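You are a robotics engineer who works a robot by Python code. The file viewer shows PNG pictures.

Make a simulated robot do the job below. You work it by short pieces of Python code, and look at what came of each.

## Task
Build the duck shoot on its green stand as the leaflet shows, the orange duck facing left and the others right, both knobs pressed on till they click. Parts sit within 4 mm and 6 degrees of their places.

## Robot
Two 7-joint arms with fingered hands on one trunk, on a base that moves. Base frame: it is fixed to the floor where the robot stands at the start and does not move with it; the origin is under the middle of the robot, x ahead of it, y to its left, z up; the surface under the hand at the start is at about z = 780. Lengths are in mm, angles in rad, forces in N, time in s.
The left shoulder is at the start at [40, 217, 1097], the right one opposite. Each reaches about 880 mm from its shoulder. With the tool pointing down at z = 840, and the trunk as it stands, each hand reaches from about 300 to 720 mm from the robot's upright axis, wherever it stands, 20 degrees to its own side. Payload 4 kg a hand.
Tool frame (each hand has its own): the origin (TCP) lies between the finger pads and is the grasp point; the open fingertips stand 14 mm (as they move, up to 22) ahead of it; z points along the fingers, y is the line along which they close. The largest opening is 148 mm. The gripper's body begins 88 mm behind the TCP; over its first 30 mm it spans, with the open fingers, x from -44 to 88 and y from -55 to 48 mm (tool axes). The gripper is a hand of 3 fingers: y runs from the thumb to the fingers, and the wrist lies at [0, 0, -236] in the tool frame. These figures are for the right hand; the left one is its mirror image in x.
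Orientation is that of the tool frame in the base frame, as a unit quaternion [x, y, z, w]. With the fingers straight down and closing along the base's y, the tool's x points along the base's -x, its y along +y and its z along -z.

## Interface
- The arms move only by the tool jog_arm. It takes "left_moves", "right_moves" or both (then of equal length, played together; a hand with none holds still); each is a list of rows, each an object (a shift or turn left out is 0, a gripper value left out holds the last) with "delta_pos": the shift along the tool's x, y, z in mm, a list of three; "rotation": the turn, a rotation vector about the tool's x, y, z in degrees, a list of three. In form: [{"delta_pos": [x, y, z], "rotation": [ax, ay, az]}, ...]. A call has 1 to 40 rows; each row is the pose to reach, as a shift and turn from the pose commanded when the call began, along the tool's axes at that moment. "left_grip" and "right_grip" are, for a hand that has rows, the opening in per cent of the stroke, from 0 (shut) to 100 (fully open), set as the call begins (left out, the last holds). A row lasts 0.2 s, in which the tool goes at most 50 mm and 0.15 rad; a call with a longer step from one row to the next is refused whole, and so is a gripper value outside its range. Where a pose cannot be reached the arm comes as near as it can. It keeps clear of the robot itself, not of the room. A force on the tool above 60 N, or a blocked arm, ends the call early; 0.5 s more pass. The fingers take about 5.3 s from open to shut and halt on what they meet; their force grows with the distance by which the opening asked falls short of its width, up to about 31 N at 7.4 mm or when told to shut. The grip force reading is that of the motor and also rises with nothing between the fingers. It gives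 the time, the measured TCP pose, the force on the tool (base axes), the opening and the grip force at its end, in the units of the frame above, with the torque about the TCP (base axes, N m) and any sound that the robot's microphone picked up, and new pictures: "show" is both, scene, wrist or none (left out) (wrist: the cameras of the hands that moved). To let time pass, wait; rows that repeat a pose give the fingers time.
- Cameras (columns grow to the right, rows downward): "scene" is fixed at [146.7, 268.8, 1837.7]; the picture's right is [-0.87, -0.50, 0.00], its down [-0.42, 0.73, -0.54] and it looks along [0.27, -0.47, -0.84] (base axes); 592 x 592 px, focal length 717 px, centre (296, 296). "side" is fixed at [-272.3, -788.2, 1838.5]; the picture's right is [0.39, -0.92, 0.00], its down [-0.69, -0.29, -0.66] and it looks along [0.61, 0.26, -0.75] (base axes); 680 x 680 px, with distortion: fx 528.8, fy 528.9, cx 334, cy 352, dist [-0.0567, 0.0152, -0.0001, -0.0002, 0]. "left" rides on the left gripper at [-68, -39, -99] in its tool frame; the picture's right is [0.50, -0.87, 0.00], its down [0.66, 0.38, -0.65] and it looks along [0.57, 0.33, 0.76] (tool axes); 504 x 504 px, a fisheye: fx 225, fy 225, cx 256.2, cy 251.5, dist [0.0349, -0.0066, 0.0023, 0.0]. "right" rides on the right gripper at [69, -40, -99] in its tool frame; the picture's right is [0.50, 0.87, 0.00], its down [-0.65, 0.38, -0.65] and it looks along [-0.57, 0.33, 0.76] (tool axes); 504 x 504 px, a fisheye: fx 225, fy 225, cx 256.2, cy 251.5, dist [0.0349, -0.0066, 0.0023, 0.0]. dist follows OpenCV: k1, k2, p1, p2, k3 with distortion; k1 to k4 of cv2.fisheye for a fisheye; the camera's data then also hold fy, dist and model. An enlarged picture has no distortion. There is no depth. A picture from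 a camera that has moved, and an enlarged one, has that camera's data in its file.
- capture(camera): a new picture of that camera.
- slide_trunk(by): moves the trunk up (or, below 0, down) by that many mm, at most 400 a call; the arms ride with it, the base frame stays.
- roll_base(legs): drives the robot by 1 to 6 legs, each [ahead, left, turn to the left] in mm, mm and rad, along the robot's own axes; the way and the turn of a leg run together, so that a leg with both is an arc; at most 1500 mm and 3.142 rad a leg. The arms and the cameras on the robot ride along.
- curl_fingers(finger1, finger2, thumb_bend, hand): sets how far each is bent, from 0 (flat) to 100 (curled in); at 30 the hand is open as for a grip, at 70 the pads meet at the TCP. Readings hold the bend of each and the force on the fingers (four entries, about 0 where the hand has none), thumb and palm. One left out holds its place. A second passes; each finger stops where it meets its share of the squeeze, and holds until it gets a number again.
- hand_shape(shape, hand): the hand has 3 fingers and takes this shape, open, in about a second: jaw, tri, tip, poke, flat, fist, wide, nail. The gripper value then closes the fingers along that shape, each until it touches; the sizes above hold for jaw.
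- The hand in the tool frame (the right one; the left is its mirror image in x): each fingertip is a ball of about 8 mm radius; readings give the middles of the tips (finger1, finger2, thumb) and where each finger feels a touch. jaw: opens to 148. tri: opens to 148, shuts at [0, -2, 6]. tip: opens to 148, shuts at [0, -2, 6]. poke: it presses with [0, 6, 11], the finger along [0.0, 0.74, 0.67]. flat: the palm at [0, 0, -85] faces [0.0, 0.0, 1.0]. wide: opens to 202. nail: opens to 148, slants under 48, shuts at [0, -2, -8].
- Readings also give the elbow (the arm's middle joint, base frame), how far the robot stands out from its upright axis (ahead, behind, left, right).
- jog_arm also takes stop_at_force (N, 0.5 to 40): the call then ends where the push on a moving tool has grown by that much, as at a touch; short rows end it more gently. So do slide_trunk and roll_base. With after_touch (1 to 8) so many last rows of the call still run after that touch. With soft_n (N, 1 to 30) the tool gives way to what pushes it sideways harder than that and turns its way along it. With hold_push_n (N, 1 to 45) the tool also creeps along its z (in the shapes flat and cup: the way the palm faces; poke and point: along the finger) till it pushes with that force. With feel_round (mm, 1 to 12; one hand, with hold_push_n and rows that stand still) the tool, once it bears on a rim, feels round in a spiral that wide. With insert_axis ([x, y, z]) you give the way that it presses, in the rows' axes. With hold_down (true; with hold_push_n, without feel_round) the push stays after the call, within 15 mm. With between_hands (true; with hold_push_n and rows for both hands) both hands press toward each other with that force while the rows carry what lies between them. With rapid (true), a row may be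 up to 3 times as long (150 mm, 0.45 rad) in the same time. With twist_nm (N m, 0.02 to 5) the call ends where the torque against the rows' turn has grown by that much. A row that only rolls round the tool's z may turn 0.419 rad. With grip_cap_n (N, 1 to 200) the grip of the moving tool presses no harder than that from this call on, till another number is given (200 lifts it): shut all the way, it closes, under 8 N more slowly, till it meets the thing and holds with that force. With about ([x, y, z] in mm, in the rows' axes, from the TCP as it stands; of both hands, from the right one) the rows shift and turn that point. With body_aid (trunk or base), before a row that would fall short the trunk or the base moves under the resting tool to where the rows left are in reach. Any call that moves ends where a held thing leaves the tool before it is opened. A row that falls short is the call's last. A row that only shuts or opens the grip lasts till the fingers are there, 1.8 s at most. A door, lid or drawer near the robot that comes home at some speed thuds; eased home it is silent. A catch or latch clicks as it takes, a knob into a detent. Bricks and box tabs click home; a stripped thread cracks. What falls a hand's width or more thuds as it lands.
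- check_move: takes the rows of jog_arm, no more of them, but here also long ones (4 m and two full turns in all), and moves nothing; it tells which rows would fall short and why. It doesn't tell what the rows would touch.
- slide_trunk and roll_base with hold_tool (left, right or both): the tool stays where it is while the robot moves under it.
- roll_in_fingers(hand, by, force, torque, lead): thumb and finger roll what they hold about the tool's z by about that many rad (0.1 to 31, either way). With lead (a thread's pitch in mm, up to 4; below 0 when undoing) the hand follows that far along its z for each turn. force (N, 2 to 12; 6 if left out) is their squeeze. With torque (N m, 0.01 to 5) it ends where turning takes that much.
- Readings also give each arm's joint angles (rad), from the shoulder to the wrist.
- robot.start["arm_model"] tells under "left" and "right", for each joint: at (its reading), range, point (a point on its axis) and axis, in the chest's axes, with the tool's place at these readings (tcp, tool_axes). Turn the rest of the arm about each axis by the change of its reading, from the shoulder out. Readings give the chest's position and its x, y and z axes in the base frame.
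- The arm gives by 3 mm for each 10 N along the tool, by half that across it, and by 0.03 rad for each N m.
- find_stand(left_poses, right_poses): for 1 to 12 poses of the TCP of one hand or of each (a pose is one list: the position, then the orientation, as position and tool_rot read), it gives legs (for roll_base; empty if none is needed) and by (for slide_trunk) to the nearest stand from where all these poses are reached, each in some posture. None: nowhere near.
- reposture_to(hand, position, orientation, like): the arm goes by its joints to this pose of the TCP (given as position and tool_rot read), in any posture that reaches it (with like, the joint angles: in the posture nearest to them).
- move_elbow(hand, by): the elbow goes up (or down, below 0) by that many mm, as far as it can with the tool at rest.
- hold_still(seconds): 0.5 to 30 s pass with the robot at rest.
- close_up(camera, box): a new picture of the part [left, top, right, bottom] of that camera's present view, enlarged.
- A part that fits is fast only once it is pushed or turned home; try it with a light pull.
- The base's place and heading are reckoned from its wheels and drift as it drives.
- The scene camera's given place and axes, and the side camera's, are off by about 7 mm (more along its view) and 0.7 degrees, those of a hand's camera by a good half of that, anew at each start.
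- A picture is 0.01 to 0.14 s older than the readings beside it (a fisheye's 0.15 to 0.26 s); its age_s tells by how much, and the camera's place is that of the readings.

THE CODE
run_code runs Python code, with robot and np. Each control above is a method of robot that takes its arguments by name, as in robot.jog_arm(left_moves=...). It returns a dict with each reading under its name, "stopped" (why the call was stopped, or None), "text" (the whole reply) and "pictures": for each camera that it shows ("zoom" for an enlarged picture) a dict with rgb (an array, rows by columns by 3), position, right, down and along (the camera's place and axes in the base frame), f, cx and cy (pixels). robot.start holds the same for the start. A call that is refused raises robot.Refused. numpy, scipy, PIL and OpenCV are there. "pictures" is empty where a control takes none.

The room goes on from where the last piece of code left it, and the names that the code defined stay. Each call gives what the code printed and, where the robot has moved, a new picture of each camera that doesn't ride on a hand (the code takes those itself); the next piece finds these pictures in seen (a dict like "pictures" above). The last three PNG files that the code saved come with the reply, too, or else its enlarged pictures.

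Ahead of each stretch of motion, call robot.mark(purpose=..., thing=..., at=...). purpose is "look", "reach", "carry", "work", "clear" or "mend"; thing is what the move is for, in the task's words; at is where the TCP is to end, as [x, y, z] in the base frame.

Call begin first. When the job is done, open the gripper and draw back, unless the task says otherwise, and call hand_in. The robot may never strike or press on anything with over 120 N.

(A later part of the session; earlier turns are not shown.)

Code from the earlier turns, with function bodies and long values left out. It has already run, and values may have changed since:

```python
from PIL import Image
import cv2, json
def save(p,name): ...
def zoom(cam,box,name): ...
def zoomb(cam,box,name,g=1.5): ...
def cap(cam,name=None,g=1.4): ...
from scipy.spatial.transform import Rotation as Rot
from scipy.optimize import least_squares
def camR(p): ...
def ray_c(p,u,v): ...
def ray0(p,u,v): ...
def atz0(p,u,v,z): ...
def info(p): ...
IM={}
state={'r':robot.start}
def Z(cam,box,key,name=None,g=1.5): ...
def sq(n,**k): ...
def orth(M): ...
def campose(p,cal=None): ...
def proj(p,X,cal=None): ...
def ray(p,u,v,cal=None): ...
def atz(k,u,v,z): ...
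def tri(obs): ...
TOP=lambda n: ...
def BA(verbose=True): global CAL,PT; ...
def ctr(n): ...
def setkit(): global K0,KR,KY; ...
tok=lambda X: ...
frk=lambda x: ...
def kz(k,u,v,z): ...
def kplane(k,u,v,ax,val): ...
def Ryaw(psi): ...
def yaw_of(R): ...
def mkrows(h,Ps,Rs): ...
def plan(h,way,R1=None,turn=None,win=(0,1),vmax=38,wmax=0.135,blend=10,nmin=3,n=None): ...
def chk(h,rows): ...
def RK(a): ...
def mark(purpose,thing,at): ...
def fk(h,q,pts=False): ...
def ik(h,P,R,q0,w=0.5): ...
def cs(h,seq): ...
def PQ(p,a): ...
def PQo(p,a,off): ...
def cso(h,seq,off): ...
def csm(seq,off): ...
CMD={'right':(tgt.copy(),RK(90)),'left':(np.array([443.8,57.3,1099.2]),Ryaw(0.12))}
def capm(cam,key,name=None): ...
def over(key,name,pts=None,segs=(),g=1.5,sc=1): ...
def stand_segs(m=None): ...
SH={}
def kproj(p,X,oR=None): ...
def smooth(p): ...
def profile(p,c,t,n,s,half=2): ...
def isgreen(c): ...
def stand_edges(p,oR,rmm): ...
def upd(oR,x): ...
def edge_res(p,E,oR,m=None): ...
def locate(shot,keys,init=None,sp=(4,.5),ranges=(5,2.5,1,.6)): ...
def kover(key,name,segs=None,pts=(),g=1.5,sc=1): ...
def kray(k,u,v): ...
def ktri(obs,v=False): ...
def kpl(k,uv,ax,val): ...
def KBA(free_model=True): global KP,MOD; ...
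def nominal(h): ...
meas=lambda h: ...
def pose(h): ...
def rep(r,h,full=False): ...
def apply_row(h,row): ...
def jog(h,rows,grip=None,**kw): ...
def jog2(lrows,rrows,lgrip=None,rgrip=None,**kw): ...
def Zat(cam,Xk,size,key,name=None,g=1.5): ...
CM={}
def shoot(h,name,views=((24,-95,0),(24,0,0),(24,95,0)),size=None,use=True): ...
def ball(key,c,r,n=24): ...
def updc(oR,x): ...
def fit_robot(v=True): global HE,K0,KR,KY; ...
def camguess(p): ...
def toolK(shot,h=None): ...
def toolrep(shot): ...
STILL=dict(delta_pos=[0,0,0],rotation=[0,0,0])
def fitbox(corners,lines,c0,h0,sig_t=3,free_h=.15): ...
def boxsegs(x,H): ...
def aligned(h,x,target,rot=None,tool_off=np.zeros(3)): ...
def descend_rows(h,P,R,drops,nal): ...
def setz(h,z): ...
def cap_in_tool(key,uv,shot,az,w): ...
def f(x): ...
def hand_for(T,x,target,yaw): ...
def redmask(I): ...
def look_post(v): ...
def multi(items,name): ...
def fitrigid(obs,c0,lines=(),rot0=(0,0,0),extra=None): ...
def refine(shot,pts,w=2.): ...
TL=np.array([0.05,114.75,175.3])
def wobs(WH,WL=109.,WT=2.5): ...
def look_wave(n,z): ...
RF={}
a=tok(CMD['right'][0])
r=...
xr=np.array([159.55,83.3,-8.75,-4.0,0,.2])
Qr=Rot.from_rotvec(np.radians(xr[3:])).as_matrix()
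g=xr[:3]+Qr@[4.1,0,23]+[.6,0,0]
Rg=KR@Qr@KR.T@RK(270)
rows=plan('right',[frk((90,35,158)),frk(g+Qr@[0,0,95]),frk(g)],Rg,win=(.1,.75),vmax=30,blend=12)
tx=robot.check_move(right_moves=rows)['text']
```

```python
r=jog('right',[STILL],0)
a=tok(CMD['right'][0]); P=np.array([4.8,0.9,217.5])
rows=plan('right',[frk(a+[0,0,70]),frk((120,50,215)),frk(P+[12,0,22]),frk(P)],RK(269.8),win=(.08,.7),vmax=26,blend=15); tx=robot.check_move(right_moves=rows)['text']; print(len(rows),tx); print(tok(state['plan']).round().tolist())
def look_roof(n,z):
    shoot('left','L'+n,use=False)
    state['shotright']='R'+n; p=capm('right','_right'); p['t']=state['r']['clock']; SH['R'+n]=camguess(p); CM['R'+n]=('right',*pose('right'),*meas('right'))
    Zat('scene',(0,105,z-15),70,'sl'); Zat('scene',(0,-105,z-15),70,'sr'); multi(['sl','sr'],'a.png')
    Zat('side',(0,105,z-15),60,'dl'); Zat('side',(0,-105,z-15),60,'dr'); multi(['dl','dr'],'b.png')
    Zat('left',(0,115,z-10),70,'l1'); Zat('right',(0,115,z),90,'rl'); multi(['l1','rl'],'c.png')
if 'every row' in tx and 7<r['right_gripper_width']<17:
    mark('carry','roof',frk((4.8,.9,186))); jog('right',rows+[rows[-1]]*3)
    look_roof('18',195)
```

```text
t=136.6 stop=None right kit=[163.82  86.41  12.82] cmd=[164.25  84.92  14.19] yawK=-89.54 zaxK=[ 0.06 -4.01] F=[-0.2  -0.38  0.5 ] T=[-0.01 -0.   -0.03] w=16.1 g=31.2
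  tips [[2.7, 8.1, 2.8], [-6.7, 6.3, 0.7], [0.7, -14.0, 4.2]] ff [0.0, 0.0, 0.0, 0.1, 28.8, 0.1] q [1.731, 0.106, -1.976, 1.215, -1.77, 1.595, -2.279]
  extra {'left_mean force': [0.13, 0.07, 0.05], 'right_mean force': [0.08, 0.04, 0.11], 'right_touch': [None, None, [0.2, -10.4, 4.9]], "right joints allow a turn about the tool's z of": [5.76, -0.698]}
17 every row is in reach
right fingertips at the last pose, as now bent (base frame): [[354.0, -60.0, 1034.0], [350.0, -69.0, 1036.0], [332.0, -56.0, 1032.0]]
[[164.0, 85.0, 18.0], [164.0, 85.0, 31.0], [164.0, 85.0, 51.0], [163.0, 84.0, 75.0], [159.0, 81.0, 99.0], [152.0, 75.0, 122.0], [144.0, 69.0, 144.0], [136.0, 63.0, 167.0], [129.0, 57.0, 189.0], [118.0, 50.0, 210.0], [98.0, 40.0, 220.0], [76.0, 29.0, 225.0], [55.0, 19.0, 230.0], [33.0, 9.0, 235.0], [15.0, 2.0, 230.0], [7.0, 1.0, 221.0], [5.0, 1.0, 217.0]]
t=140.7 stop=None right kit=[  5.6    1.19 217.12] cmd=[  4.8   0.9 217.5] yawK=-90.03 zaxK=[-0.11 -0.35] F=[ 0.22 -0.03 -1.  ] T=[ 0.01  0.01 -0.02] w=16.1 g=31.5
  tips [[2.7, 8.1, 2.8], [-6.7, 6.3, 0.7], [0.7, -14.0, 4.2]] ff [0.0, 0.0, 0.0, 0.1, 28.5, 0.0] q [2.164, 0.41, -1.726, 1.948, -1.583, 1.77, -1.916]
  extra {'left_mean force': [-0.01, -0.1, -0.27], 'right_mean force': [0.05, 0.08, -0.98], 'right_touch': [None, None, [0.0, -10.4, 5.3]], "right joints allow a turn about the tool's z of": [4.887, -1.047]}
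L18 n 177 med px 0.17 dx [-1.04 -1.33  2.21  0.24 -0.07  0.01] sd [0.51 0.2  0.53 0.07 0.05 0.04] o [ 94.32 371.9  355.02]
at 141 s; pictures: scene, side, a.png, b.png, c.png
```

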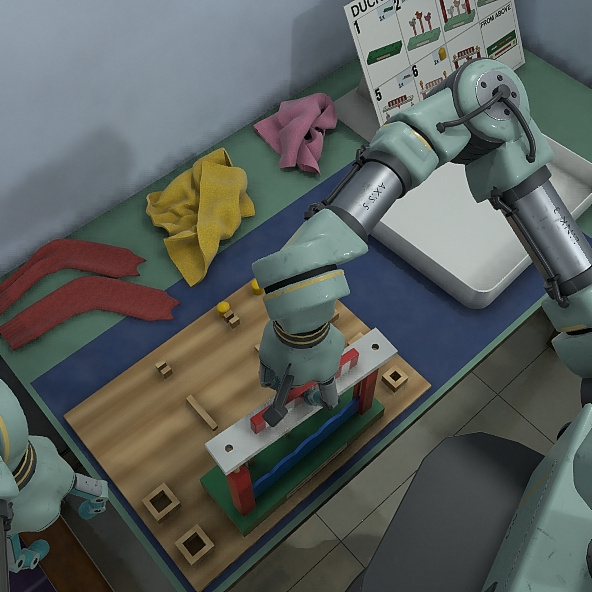

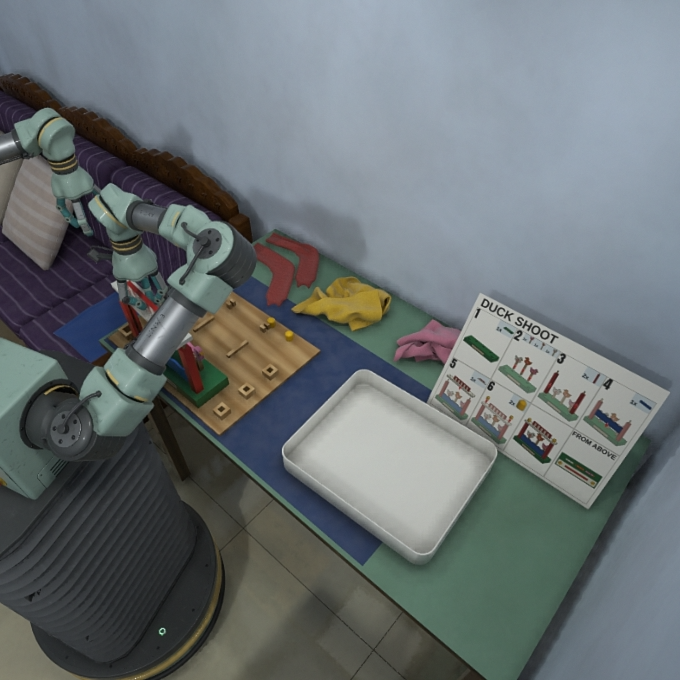

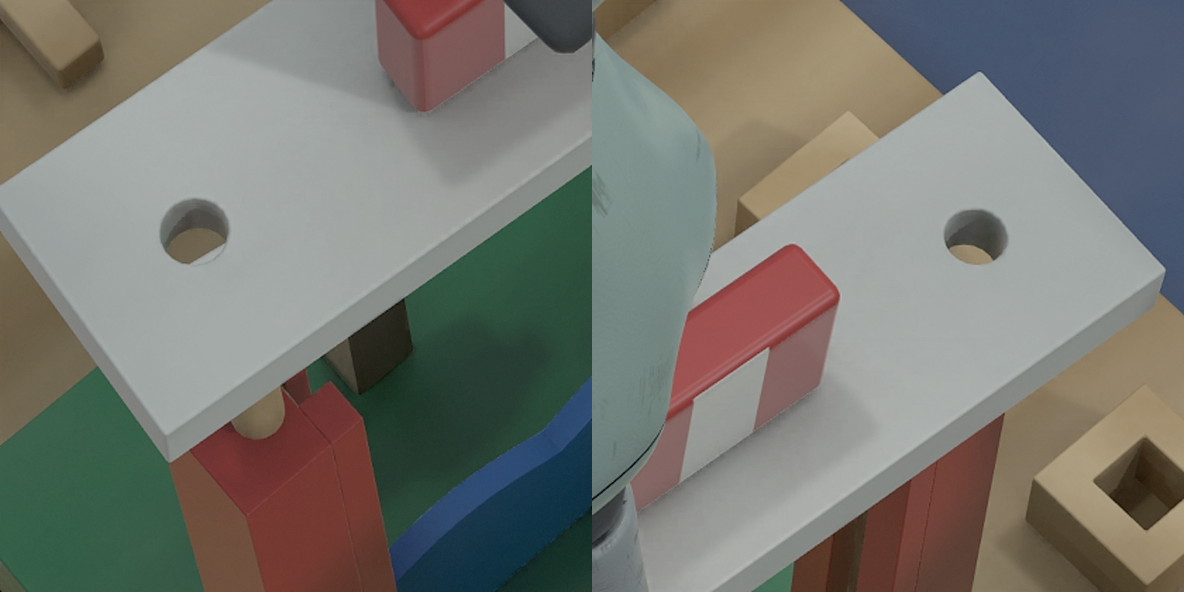

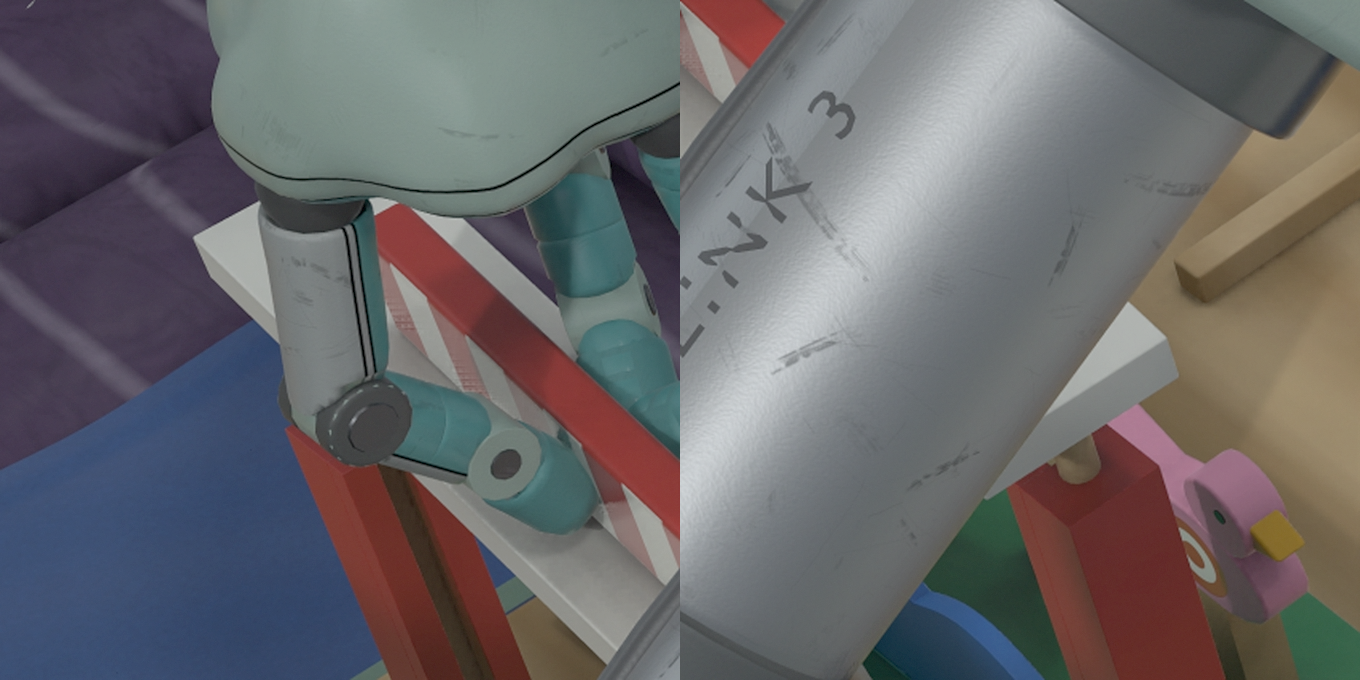

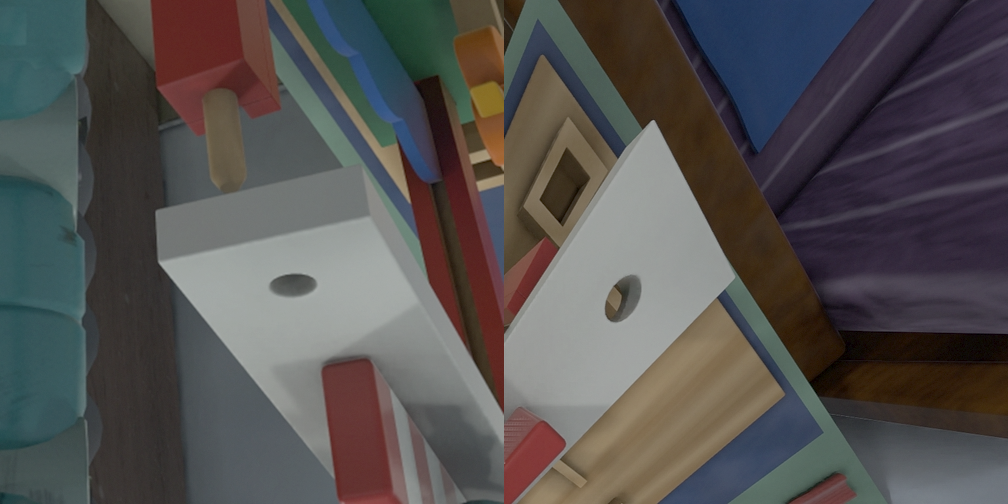

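```python
refine('L18',[('l1',TL,(230,187)),('l1',(-11.2,125.75,150.9),(160,87)),('l1',(10.6,125.9,150.9),(245,59))],w=1)
RP_=dict(hL=(0,115,0),hR=(0,-115,0),fl=(-22,135,0),bl=(22,135,0),fr=(-22,-135,0),br=(22,-135,0),flb=(-22,135,-12),blb=(22,135,-12),frb=(-22,-135,-12),brb=(22,-135,-12))
def fitroof(o,z):
    x=fitrigid([(k,RP_[n],uv) for k,d in o.items() for n,uv in d.items()],[0,0,z]); W=lambda X:x[:3]+Rot.from_rotvec(np.radians(x[3:6])).apply(X)
    print('hole mouths',W((0,115,-12)),W((0,-115,-12))); return x
xf=fitroof(dict(dl=dict(fl=(193,238),flb=(209,275)),dr=dict(br=(487,339),brb=(499,377),frb=(308,499)),sl=dict(hL=(195,231),fl=(164,433),flb=(171,462)),sr=dict(hR=(384,236),br=(387,71),fr=(574,270),frb=(565,303)),l1=dict(fl=(159,263),flb=(156,210),bl=(370,217),blb=(362,165),hL=(293,285))),195)
print('posts',kpl('sl',(249,516),2,150.9),kpl('sl',(364,418),2,150.9),kpl('dr',(390,528),2,150.9),kpl('dr',(479,466),2,150.9))
```

```text
L18 [ 0.44  0.32 -0.26 -0.07 -0.04 -0.05] [ 4.13  0.98 -0.97 -0.09  0.14 -1.65]
origin [  1.86  -1.85 197.31] rot [ 1.72 -1.49 -4.08] sd [0.05 0.05 0.08 0.03 0.18 0.02] res [-1.79 -2.23  0.73  2.    0.43 -2.14  1.38  0.74 -1.25  2.42 -0.36 -0.52  1.47  2.76 -0.82  2.43 -0.9  -0.36  0.87 -1.89  1.43 -1.26 -0.98  2.61  0.63  1.18
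  0.47  0.74  2.39 -0.08  0.45 -2.57  2.48  1.64]
hole mouths [ 10.32 113.16 188.87] [  -5.94 -116.16  181.76]
posts [-11.38 125.55 150.9 ] [-11.19 103.76 150.9 ] [ -11.01 -125.88  150.9 ] [  10.73 -125.97  150.9 ]
at 141 s; pictures: none, as the robot has not moved
```

```python
P,R=aligned('right',xf,[-0.15,-0.1]); print(P)
jog('right',descend_rows('right',P,R,[.3,.8,1.2,1.6,1.6,1,.5,0,0],5))
look_roof('19',195)
```

```text
[  3.08   3.47 217.32]
t=142.6 stop=None right kit=[  3.71   1.85 210.32] cmd=[  3.08   3.47 210.32] yawK=-86.04 zaxK=[-1.54 -1.86] F=[ 0.41  0.03 -1.3 ] T=[-0.02  0.   -0.02] w=16.1 g=31.0
  tips [[2.7, 8.1, 2.8], [-6.7, 6.3, 0.7], [0.7, -14.0, 4.2]] ff [0.0, 0.0, 0.0, 0.1, 28.6, 0.0] q [2.149, 0.386, -1.74, 1.923, -1.573, 1.785, -2.002]
  extra {'left_mean force': [-0.01, -0.36, -0.22], 'right_mean force': [0.65, 0.49, -0.88], 'right_touch': [None, None, [0.2, -9.6, 5.4]], "right joints allow a turn about the tool's z of": [5.061, -0.873]}
L19 n 176 med px 0.19 dx [-1.47 -1.54  2.63  0.29 -0.06  0.03] sd [0.52 0.2  0.54 0.08 0.05 0.05] o [ 93.92 371.91 355.44]
at 143 s; pictures: scene, side, a.png, b.png, c.png
```

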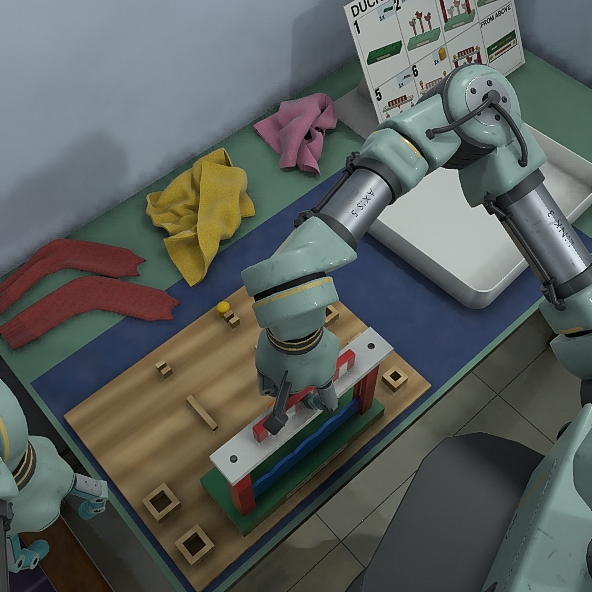

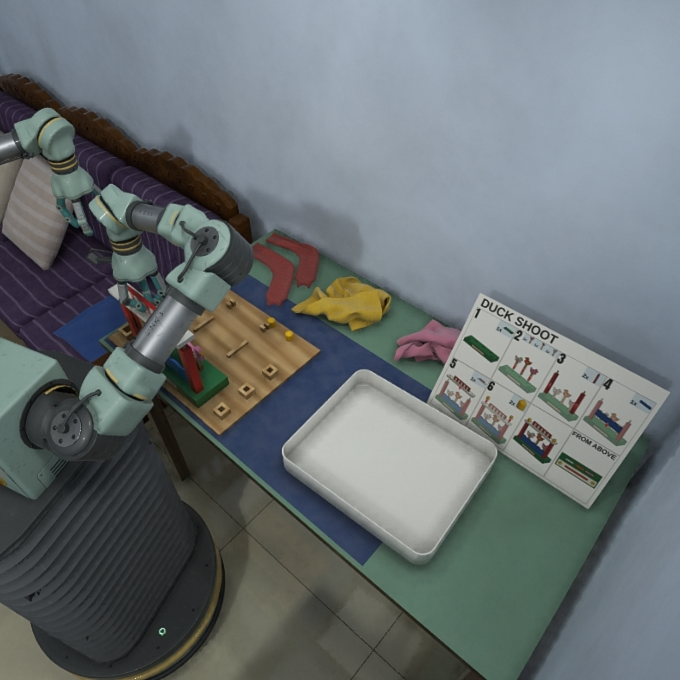

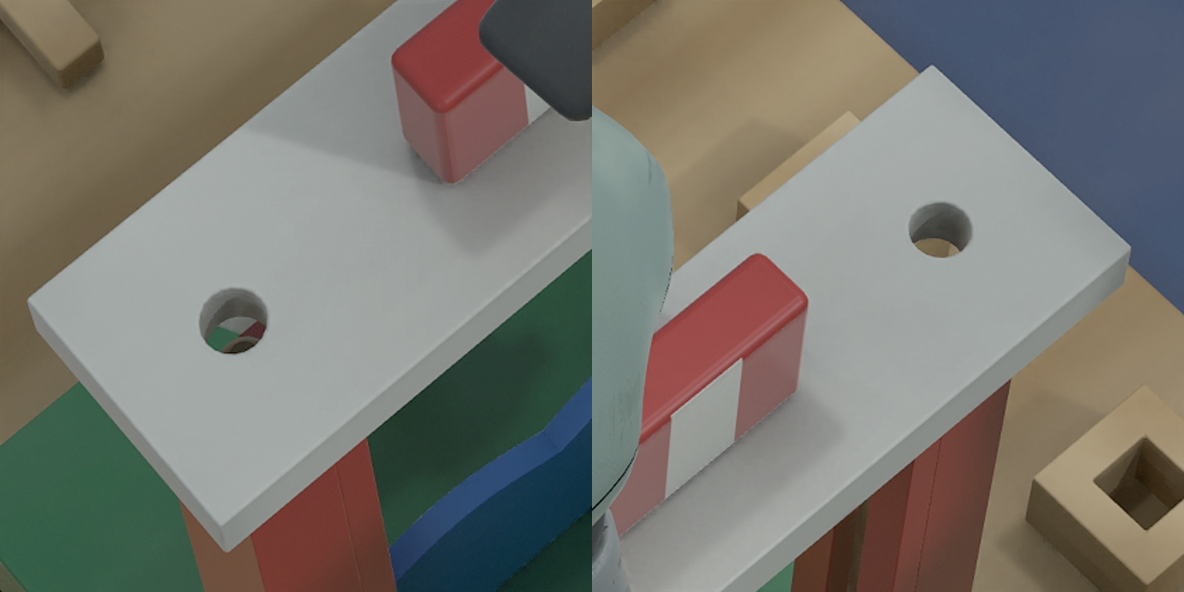

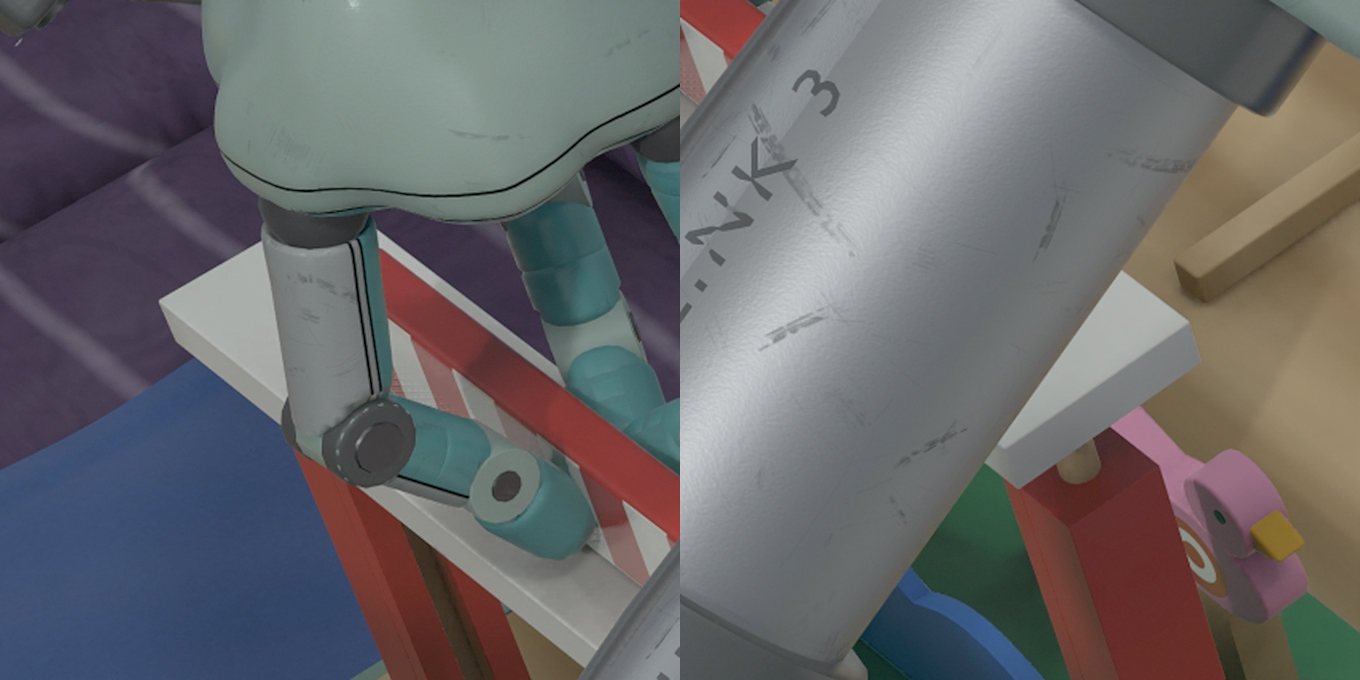

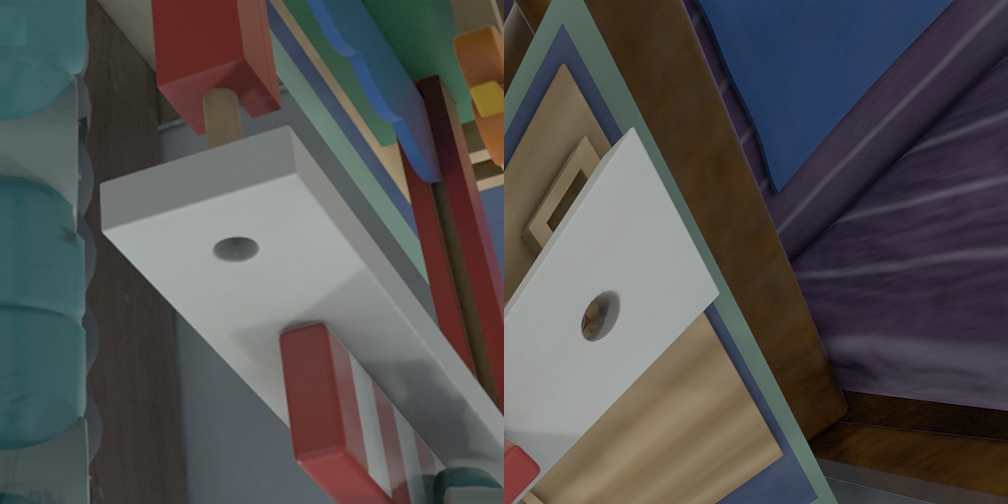

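```python
refine('L19',[('l1',(-11.2,125.75,150.9),(161,87)),('l1',(10.6,125.9,150.9),(246,59))],w=1)
xf=fitroof(dict(dl=dict(fl=(159,303),flb=(176,340)),dr=dict(br=(508,322),brb=(521,360),frb=(336,488),fr=(323,450)),sl=dict(hL=(233,320),fl=(219,525),flb=(226,553),bl=(28,299)),sr=dict(hR=(348,230),br=(340,65),fr=(540,247),frb=(531,282)),l1=dict(fl=(103,232),flb=(100,184),bl=(296,174),blb=(288,125),hL=(236,249))),190)
if np.hypot(*xf[:2])<2 and abs(xf[5])<.8:
    P,R=aligned('right',xf,[-0.15,-0.1],rot=xf[3:6]*[1,.5,1]); print(P)
    mark('carry','roof',frk(P-[0,0,27]))
    r=jog('right',descend_rows('right',P,R,[.3,.6,.8,1,1,1,1.2,1.5,2,3,3.5,3.5,2.5]+[1.2]*11,3),stop_at_force=7)
    look_roof('20',175)
```

```text
L19 [ 0.02  0.46 -0.72 -0.09  0.02 -0.01] [-0.47 -0.2   0.71 -1.9 ]
origin [ -0.68   0.32 190.6 ] rot [ 0.05 -0.34 -0.05] sd [0.05 0.05 0.07 0.03 0.18 0.02] res [-4.33 -4.02 -2.7   1.    0.55 -2.3   0.32  2.05  1.85  2.2   0.35 -1.93  1.    1.42  1.82  3.74  1.88  2.95 -1.86  0.71 -0.17 -0.51 -0.07 -2.25  0.98  0.43
  1.67  2.16  1.54  0.34  2.66 -1.19  4.53 -0.49  4.47 -1.64  3.99  1.02]
hole mouths [ -0.51 115.33 178.7 ] [  -0.71 -114.67  178.49]
[  3.67   3.07 210.31]
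t=147.4 stop=stopped in row 22 (right hand): the force on the tool changed by as much as was asked; the commanded pose now lies on the row's line, as far along as the tool got right kit=[  4.16   4.4  181.62] cmd=[  3.67   3.07 175.21] yawK=-86.04 zaxK=[-1.54 -1.86] F=[ 0.57 -0.13  1.2 ] T=[-0.    0.01  0.05] w=16.1 g=31.4
  tips [[3.5, 8.3, 1.7], [-6.7, 6.3, 0.7], [0.7, -14.0, 4.2]] ff [0.0, 0.0, 0.1, 0.0, 29.2, 0.0] q [2.098, 0.386, -1.756, 1.96, -1.609, 1.737, -1.948]
  extra {'right_touch': [None, None, [0.3, -10.0, 5.1]], "right joints allow a turn about the tool's z of": [4.887, -1.047], 'stopped in row 22 (right hand)': "the force on the tool changed by as much as was asked; the commanded pose now lies on the row's line, as far along as the tool got"}
L20 n 169 med px 0.19 dx [-1.4  -1.8   2.73  0.28 -0.08  0.03] sd [0.56 0.21 0.56 0.08 0.05 0.05] o [ 94.21 371.61 355.24]
at 147 s; pictures: scene, side, a.png, b.png, c.png
```

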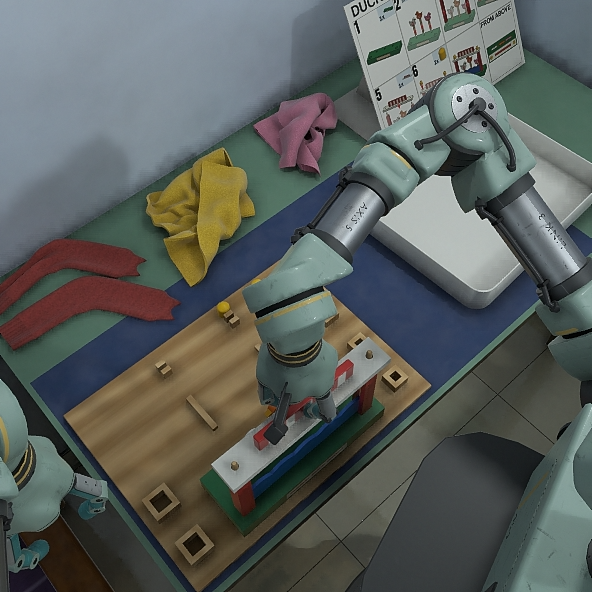

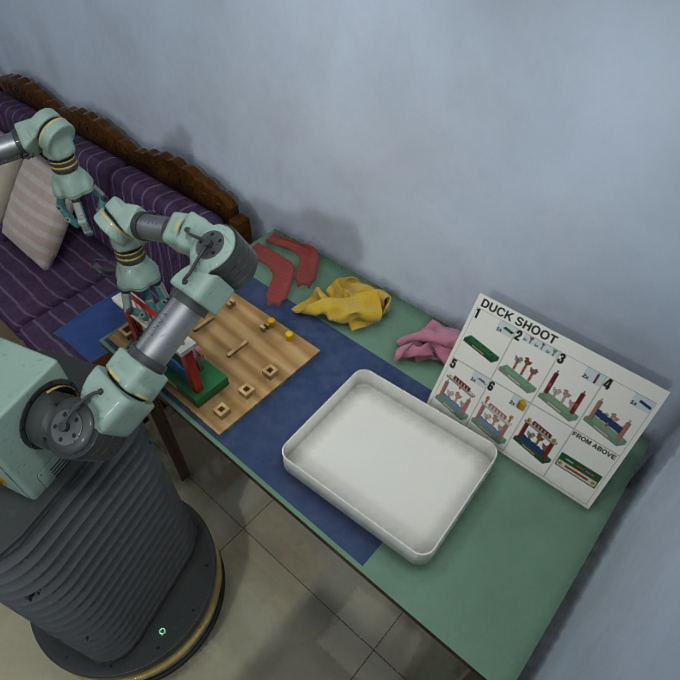

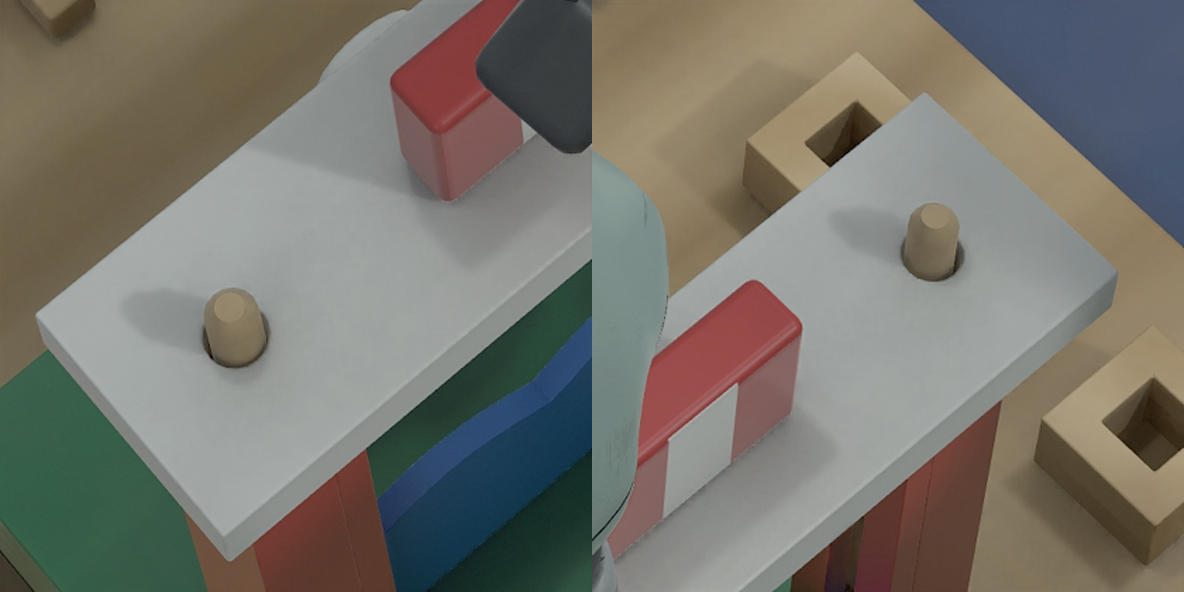

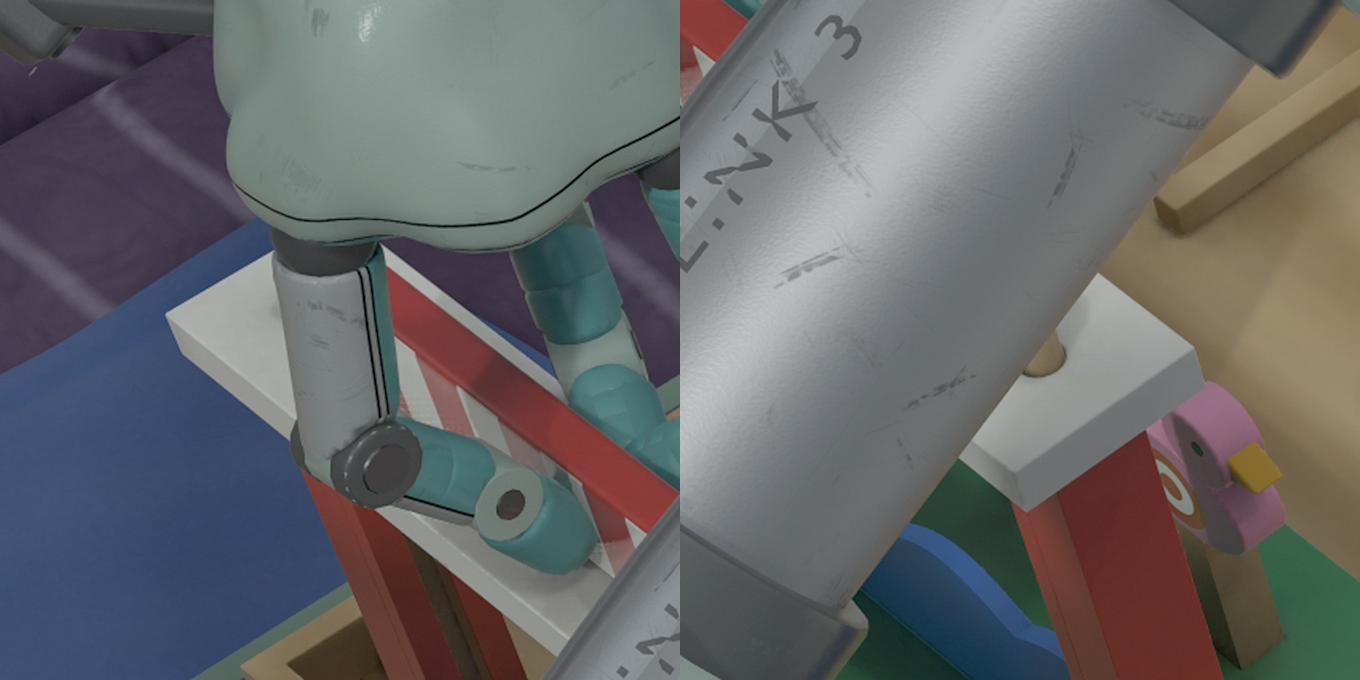

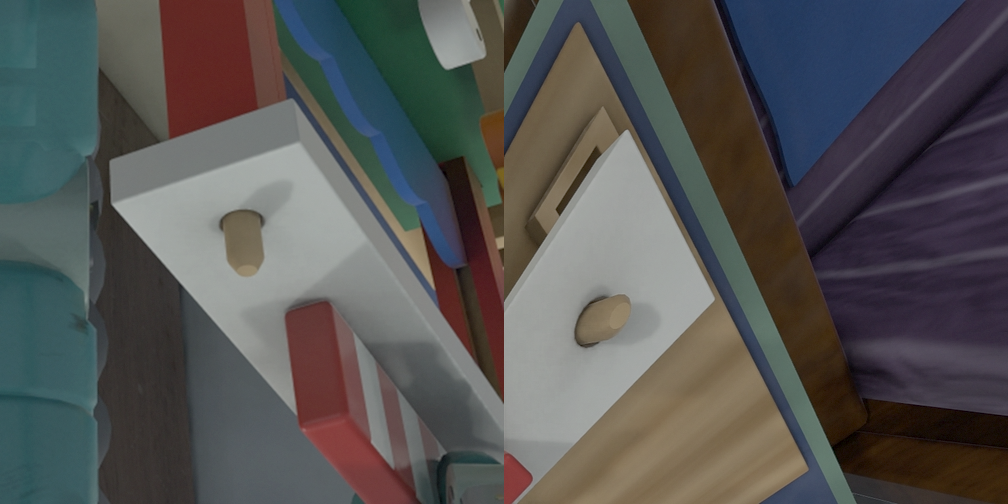

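```python
def ymask(I): I=I.astype(float); return (I[...,2]<.42*I[...,1])&(I[...,1]>.6*I[...,0])&(I[...,0]>I[...,1])&(I[...,0]>35)
def knob_pts(h,hs,R=11,rt=4):
    prof=[(R,0),(R,hs)]+[(rt+(R-rt)*np.cos(a),hs+(h-hs)*np.sin(a)) for a in np.linspace(.25,np.pi/2,6)]; t=np.linspace(0,2*np.pi,48,endpoint=False)
    return np.concatenate([np.c_[r*np.cos(t),r*np.sin(t),np.full(48,z)] for r,z in prof])
def contour(k,X):
    m=cv2.morphologyEx(ymask(cv2.GaussianBlur(IM[k]['rgb'],(3,3),0)).astype(np.uint8),cv2.MORPH_OPEN,np.ones((3,3))); cs_,_=cv2.findContours(m,cv2.RETR_EXTERNAL,cv2.CHAIN_APPROX_NONE); uv=kproj(IM[k],X)
    c=max([c for c in cs_ if len(c)>30],key=lambda c:cv2.pointPolygonTest(c,tuple(map(float,uv)),True)); return c[:,0,:].astype(float)
def hull_dist(P,C):
    Hh=cv2.convexHull(P.astype(np.float32),returnPoints=False)[:,0]; A=P[Hh]; B=np.roll(A,-1,0); t=B-A; t/=np.linalg.norm(t,axis=1)[:,None]; n=np.c_[t[:,1],-t[:,0]]
    if ((A-A.mean(0))*n).sum()<0: n=-n
    return ((C[:,None]-A)*n).sum(2).max(1)
sets=[((285,-144),['s7','d2','wv_s']),((288,-71.5),['s7','d2','sD'])]
Cs=[[contour(k,(*c,-15)) for k in ks] for c,ks in sets]
def f(x):
    S=knob_pts(x[5],x[6],x[7],x[8])
    return np.concatenate([hull_dist(kproj(IM[k],S+[x[2*i],x[2*i+1],x[4]]),C[::3])+.5 for i,(c,ks) in enumerate(sets) for k,C in zip(ks,Cs[i])])
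s=least_squares(f,[285,-144,288,-71.5,-28,22,16,11,4],loss='cauchy',f_scale=1); KN=s.x; print(KN,np.median(abs(s.fun)))
print('block',ktri([('s7',(155,421)),('d2',(270,109))],True),ktri([('s7',(242,403)),('d2',(295,127))],True),ktri([('s7',(216,378)),('d2',(308,118))],True))
print([kpl('s7',p,2,-12.5) for p in[(155,421),(216,378),(242,403),(181,447)]])
```

```text
[ 284.68 -143.74  287.67  -71.51  -30.47   22.57   18.42   10.74    5.06] 0.44003671064588756
  miss [2.9 2.9]
  miss [0.55 0.55]
  miss [0.4 0.4]
block [271.8  -61.44 -10.93] [268.09 -77.99 -12.11] [276.17 -77.9  -12.55]
[array([275.95, -62.51, -12.5 ]), array([275.7, -77.8, -12.5]), array([267.68, -77.99, -12.5 ]), array([267.79, -62.61, -12.5 ])]
at 147 s; pictures: none, as the robot has not moved
```

```python
print('tips',kpl('sl',(230,306),2,175.3),kpl('sr',(341,215),2,175.3))
setz('right',182.3); a=tok(CMD['right'][0])
mark('clear','roof',frk(a)); r=jog('right',[STILL],31)
g=np.array([285.2,-143.7,-11.5])
rows=plan('right',[frk(a+[0,0,52]),frk((130,-70,215)),frk(g+[0,0,120]),frk(g+[0,0,34])],RK(240),win=(.15,.8),vmax=34,blend=13); tx=robot.check_move(right_moves=rows)['text']; print(len(rows),tx); print(tok(state['plan'][:7]).round().tolist())
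if r['right_gripper_width']>38 and 'every row' in tx:
    mark('reach','yellow knob',frk(g)); jog('right',rows+[rows[-1]]*2)
    state['shotright']='R21'; p=capm('right','_right','b.png'); p['t']=state['r']['clock']; SH['R21']=camguess(p); CM['R21']=('right',*pose('right'),*meas('right')); toolrep('R21')
    Zat('right',(285,-115,-15),150,'a','a.png');
```

```text
tips [  0.13 115.62 175.3 ] [   0.3  -114.03  175.3 ]
t=149.0 stop=None right kit=[  3.94   4.44 181.42] cmd=[  3.67   3.07 182.3 ] yawK=-86.04 zaxK=[-1.54 -1.86] F=[0.42 0.34 0.  ] T=[-0.01  0.04  0.  ] w=45.2 g=0.1
  tips [[26.5, 16.6, 6.2], [-25.8, 15.1, 6.0], [0.7, -30.3, 6.7]] ff [0.1, 0.1, 0.0, 0.0, 0.0, 0.1] q [2.098, 0.386, -1.756, 1.962, -1.611, 1.735, -1.944]
  extra {'left_mean force': [0.08, 0.07, 0.13], 'right_mean force': [-0.21, -0.01, 0.5], "right joints allow a turn about the tool's z of": [4.887, -1.047]}
18 every row is in reach
right fingertips at the last pose, as now bent (base frame): [[599.0, -276.0, 836.0], [560.0, -311.0, 836.0], [548.0, -260.0, 836.0]]
[[4.0, 3.0, 188.0], [4.0, 3.0, 204.0], [9.0, 0.0, 229.0], [36.0, -15.0, 229.0], [63.0, -31.0, 225.0], [90.0, -47.0, 221.0], [117.0, -62.0, 217.0]]
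t=153.5 stop=None right kit=[ 285.5  -144.58   20.92] cmd=[ 285.2 -143.7   22.5] yawK=-119.66 zaxK=[-0.34 -0.13] F=[ 0.06 -0.51  0.7 ] T=[-0.01 -0.01 -0.01] w=45.0 g=0.1
  tips [[26.5, 16.6, 6.2], [-25.8, 15.1, 6.0], [0.7, -30.3, 6.7]] ff [0.1, 0.0, 0.0, 0.1, 0.0, 0.1] q [1.744, 0.576, -2.004, 1.164, -1.765, 1.58, -2.262]
  extra {'left_mean force': [0.1, -0.04, 0.22], 'right_mean force': [0.15, -0.31, -0.01], "right joints allow a turn about the tool's z of": [5.411, -0.698]}
R21 tool seen at [ 285.01 -143.74   22.29] minus cmd [-0.19 -0.04 -0.21] rot err [-0.05  0.27  0.29] minus meas [-0.49  0.84  1.36]
at 154 s; pictures: scene, side, b.png, a.png
```

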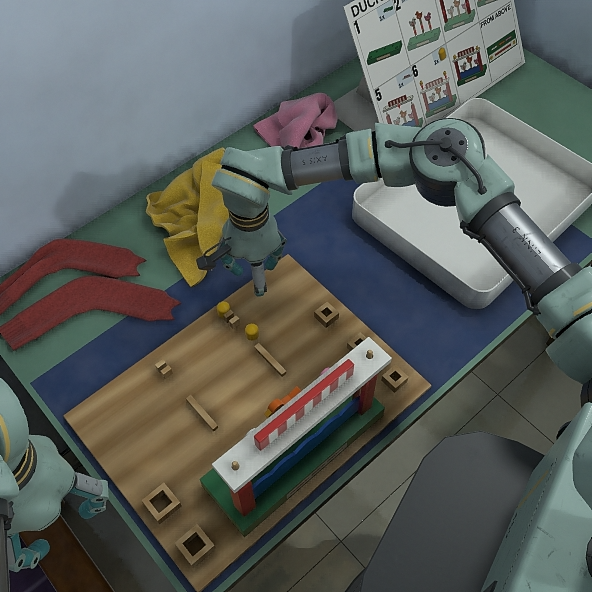

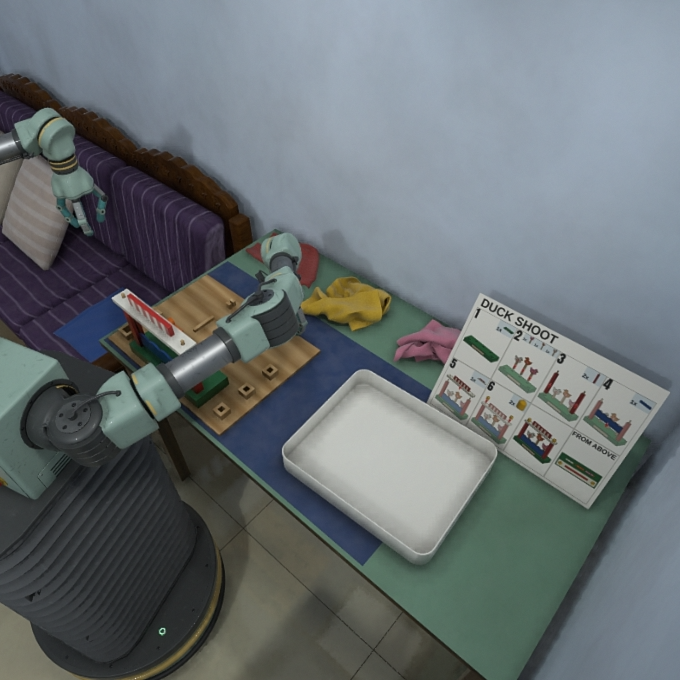

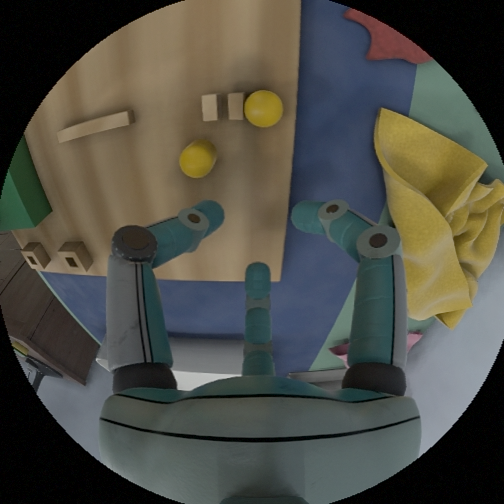

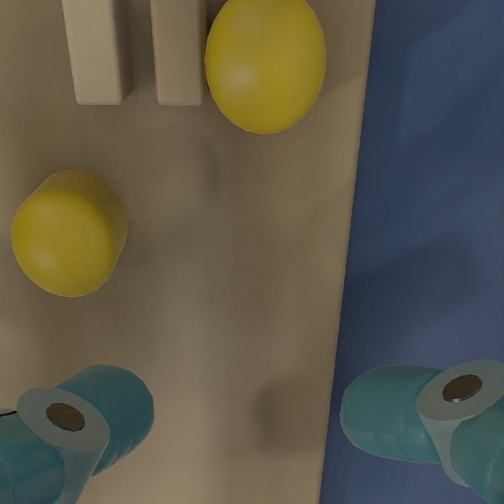

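```python
print(state['r']['text'][-600:])
Zat('scene',(262,-95,-18),70,'ks','a.png'); Zat('right',(255,-95,-15),130,'kr','b.png'); Zat('scene',(10,0,90),200,'a','c.png');
```

```text
right_shape: jaw
right_bend: [58.0, 58.0, 58.0]
right_finger forces: [0.1, 0.0, 0.0, 0.1, 0.0, 0.1]
right_fingertips: [[26.5, 16.6, 6.2], [-25.8, 15.1, 6.0], [0.7, -30.3, 6.7]]
right_joint angles: [1.744, 0.576, -2.004, 1.164, -1.765, 1.58, -2.262]
right_elbow: [311.0, -391.7, 1139.7]
right joints allow a turn about the tool's z of: [5.411, -0.698]
trunk travel left (down, up): [-268.0, 237.0]
robot x, y, heading: [-46.4, 2.4, 0.001]
stands out: [683.0, 276.0, 469.0, 470.0]
chest position: [-39.2, 0.6, 1097.4]
chest axes: [[1.0, -0.0001, -0.0051], [0.0001, 1.0, 0.0002], [0.0051, -0.0002, 1.0]]
at 154 s; pictures: a.png, b.png, c.png
```

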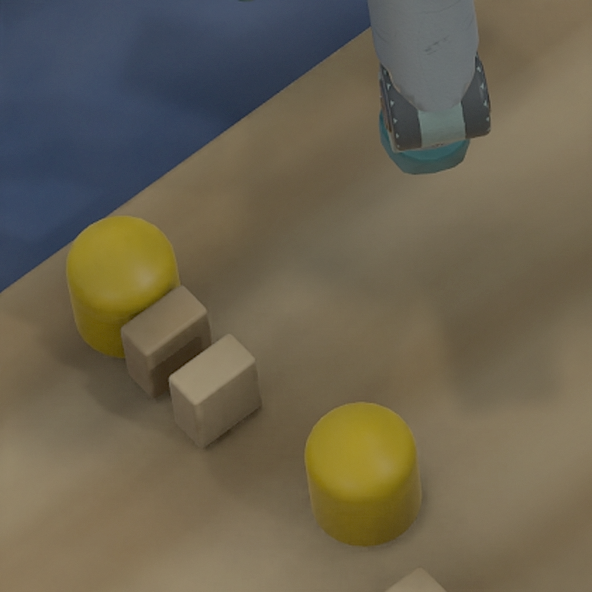

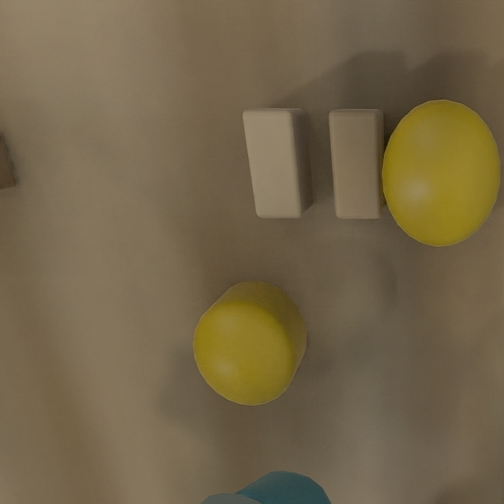

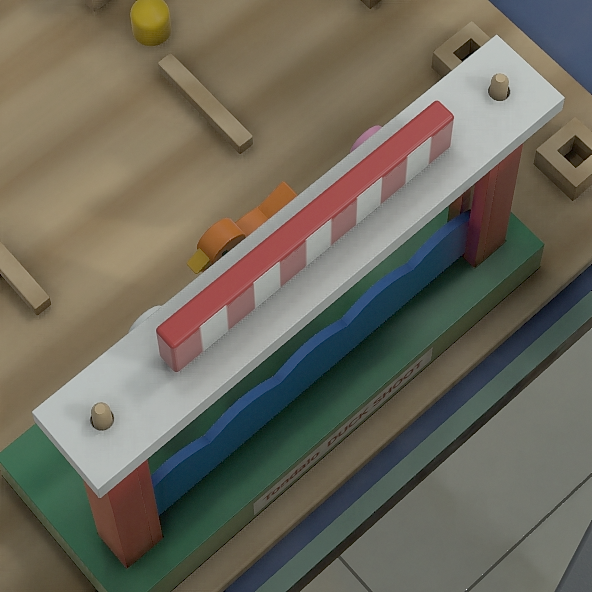

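```python
def refine_pts(shot,pts,sp=(1.5,.2)):
    init=SH[shot]; f=lambda x:np.concatenate([(kproj(IM[k],X,upd(init,x))-uv)/1.5 for k,X,uv in pts]+[x[:3]/sp[0],x[3:]/sp[1]])
    s=least_squares(f,np.zeros(6)); SH[shot]=upd(init,s.x); print(shot,s.x,s.fun[:-6]*1.5)
B=[kpl('ks',p,2,-12.7) for p in[(121,329),(183,286),(208,311),(146,355),(168,378),(231,333),(256,359),(194,405)]]; print(np.array(B))
refine_pts('R21',[('kr',X,uv) for X,uv in zip(B,[(378,110),(379,219),(335,219),(329,110),(293,110),(301,218),(256,218),(243,110)])]); toolrep('R21')
KS=knob_pts(KN[5],KN[6],KN[7],KN[8])
def fitknob(keys,c0,tilt=False,zprior=None,v=True,pick=None):
    Cs={k:contour(k,np.array(c0)+[0,0,12])[::2] for k in keys}
    if pick: Cs={k:(C[pick[k](C)] if k in pick else C) for k,C in Cs.items()}
    def f(x):
        S=x[:3]+Rot.from_rotvec(np.radians([x[3],x[4],0])).apply(KS)
        return np.concatenate([hull_dist(kproj(IM[k],S),C)+.5 for k,C in Cs.items()]+[x[3:5]/(4 if tilt else .01),[(x[2]-c0[2])/(zprior or 10)]])
    x=np.r_[c0,0,0]
    for fs in(6,2,1): s=least_squares(f,x,loss='cauchy',f_scale=fs); x=s.x
    if v: print('knob base',x,'inl',round(float((abs(s.fun)<1.5).mean()),2))
    return x
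k1=fitknob(['ks','kr'],[244,-103,-30]); k2=fitknob(['ks','kr'],[287.6,-71.5,-30])
```

```text
[[275.89 -62.39 -12.7 ]
 [275.5  -77.82 -12.7 ]
 [267.61 -77.87 -12.7 ]
 [267.85 -62.34 -12.7 ]
 [260.8  -62.27 -12.7 ]
 [260.58 -78.06 -12.7 ]
 [252.59 -77.97 -12.7 ]
 [252.54 -62.23 -12.7 ]]
R21 [-0.32  0.56 -2.08  0.05  0.01 -0.02] [-0.66  1.75 -0.61 -1.51  1.89 -1.51  1.96  1.02 -2.8   0.25 -1.02  0.41  1.92 -0.51 -0.53 -0.46]
R21 tool seen at [ 284.7  -143.09   20.14] minus cmd [-0.5   0.61 -2.36] rot err [0.   0.27 0.31] minus meas [-0.8   1.49 -0.78]
knob base [ 244.85 -103.59  -32.47    0.      0.  ] inl 0.48
knob base [286.99 -71.35 -29.51   0.    -0.  ] inl 0.76
at 154 s; pictures: none, as the robot has not moved
```

```python
def knob_over(k,x,withc=True):
    im=np.clip(255*(IM[k]['rgb']/255.)**(1/1.5),0,255).astype(np.uint8).copy(); S=x[:3]+Rot.from_rotvec(np.radians([x[3],x[4],0])).apply(KS)
    if withc:
        C=contour(k,x[:3]+[0,0,12]).astype(int); im[C[:,1],C[:,0]]=(0,255,255)
    cv2.polylines(im,[(cv2.convexHull(kproj(IM[k],S).astype(np.float32))*16).astype(np.int32)],True,(255,0,255),1,cv2.LINE_AA,4); return im
def side_by(ims,name):
    h=max(i.shape[0] for i in ims); Image.fromarray(np.concatenate([np.pad(i,((0,h-i.shape[0]),(0,0),(0,0))) for i in ims],1)).save(name)
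k1=fitknob(['ks','kr'],[244,-103,-30.4],zprior=.01); side_by([knob_over(k,k1) for k in('ks','kr')],'a.png')
```

```text
knob base [ 244.86 -103.58  -32.45    0.      0.  ] inl 0.48
at 154 s; pictures: a.png
```

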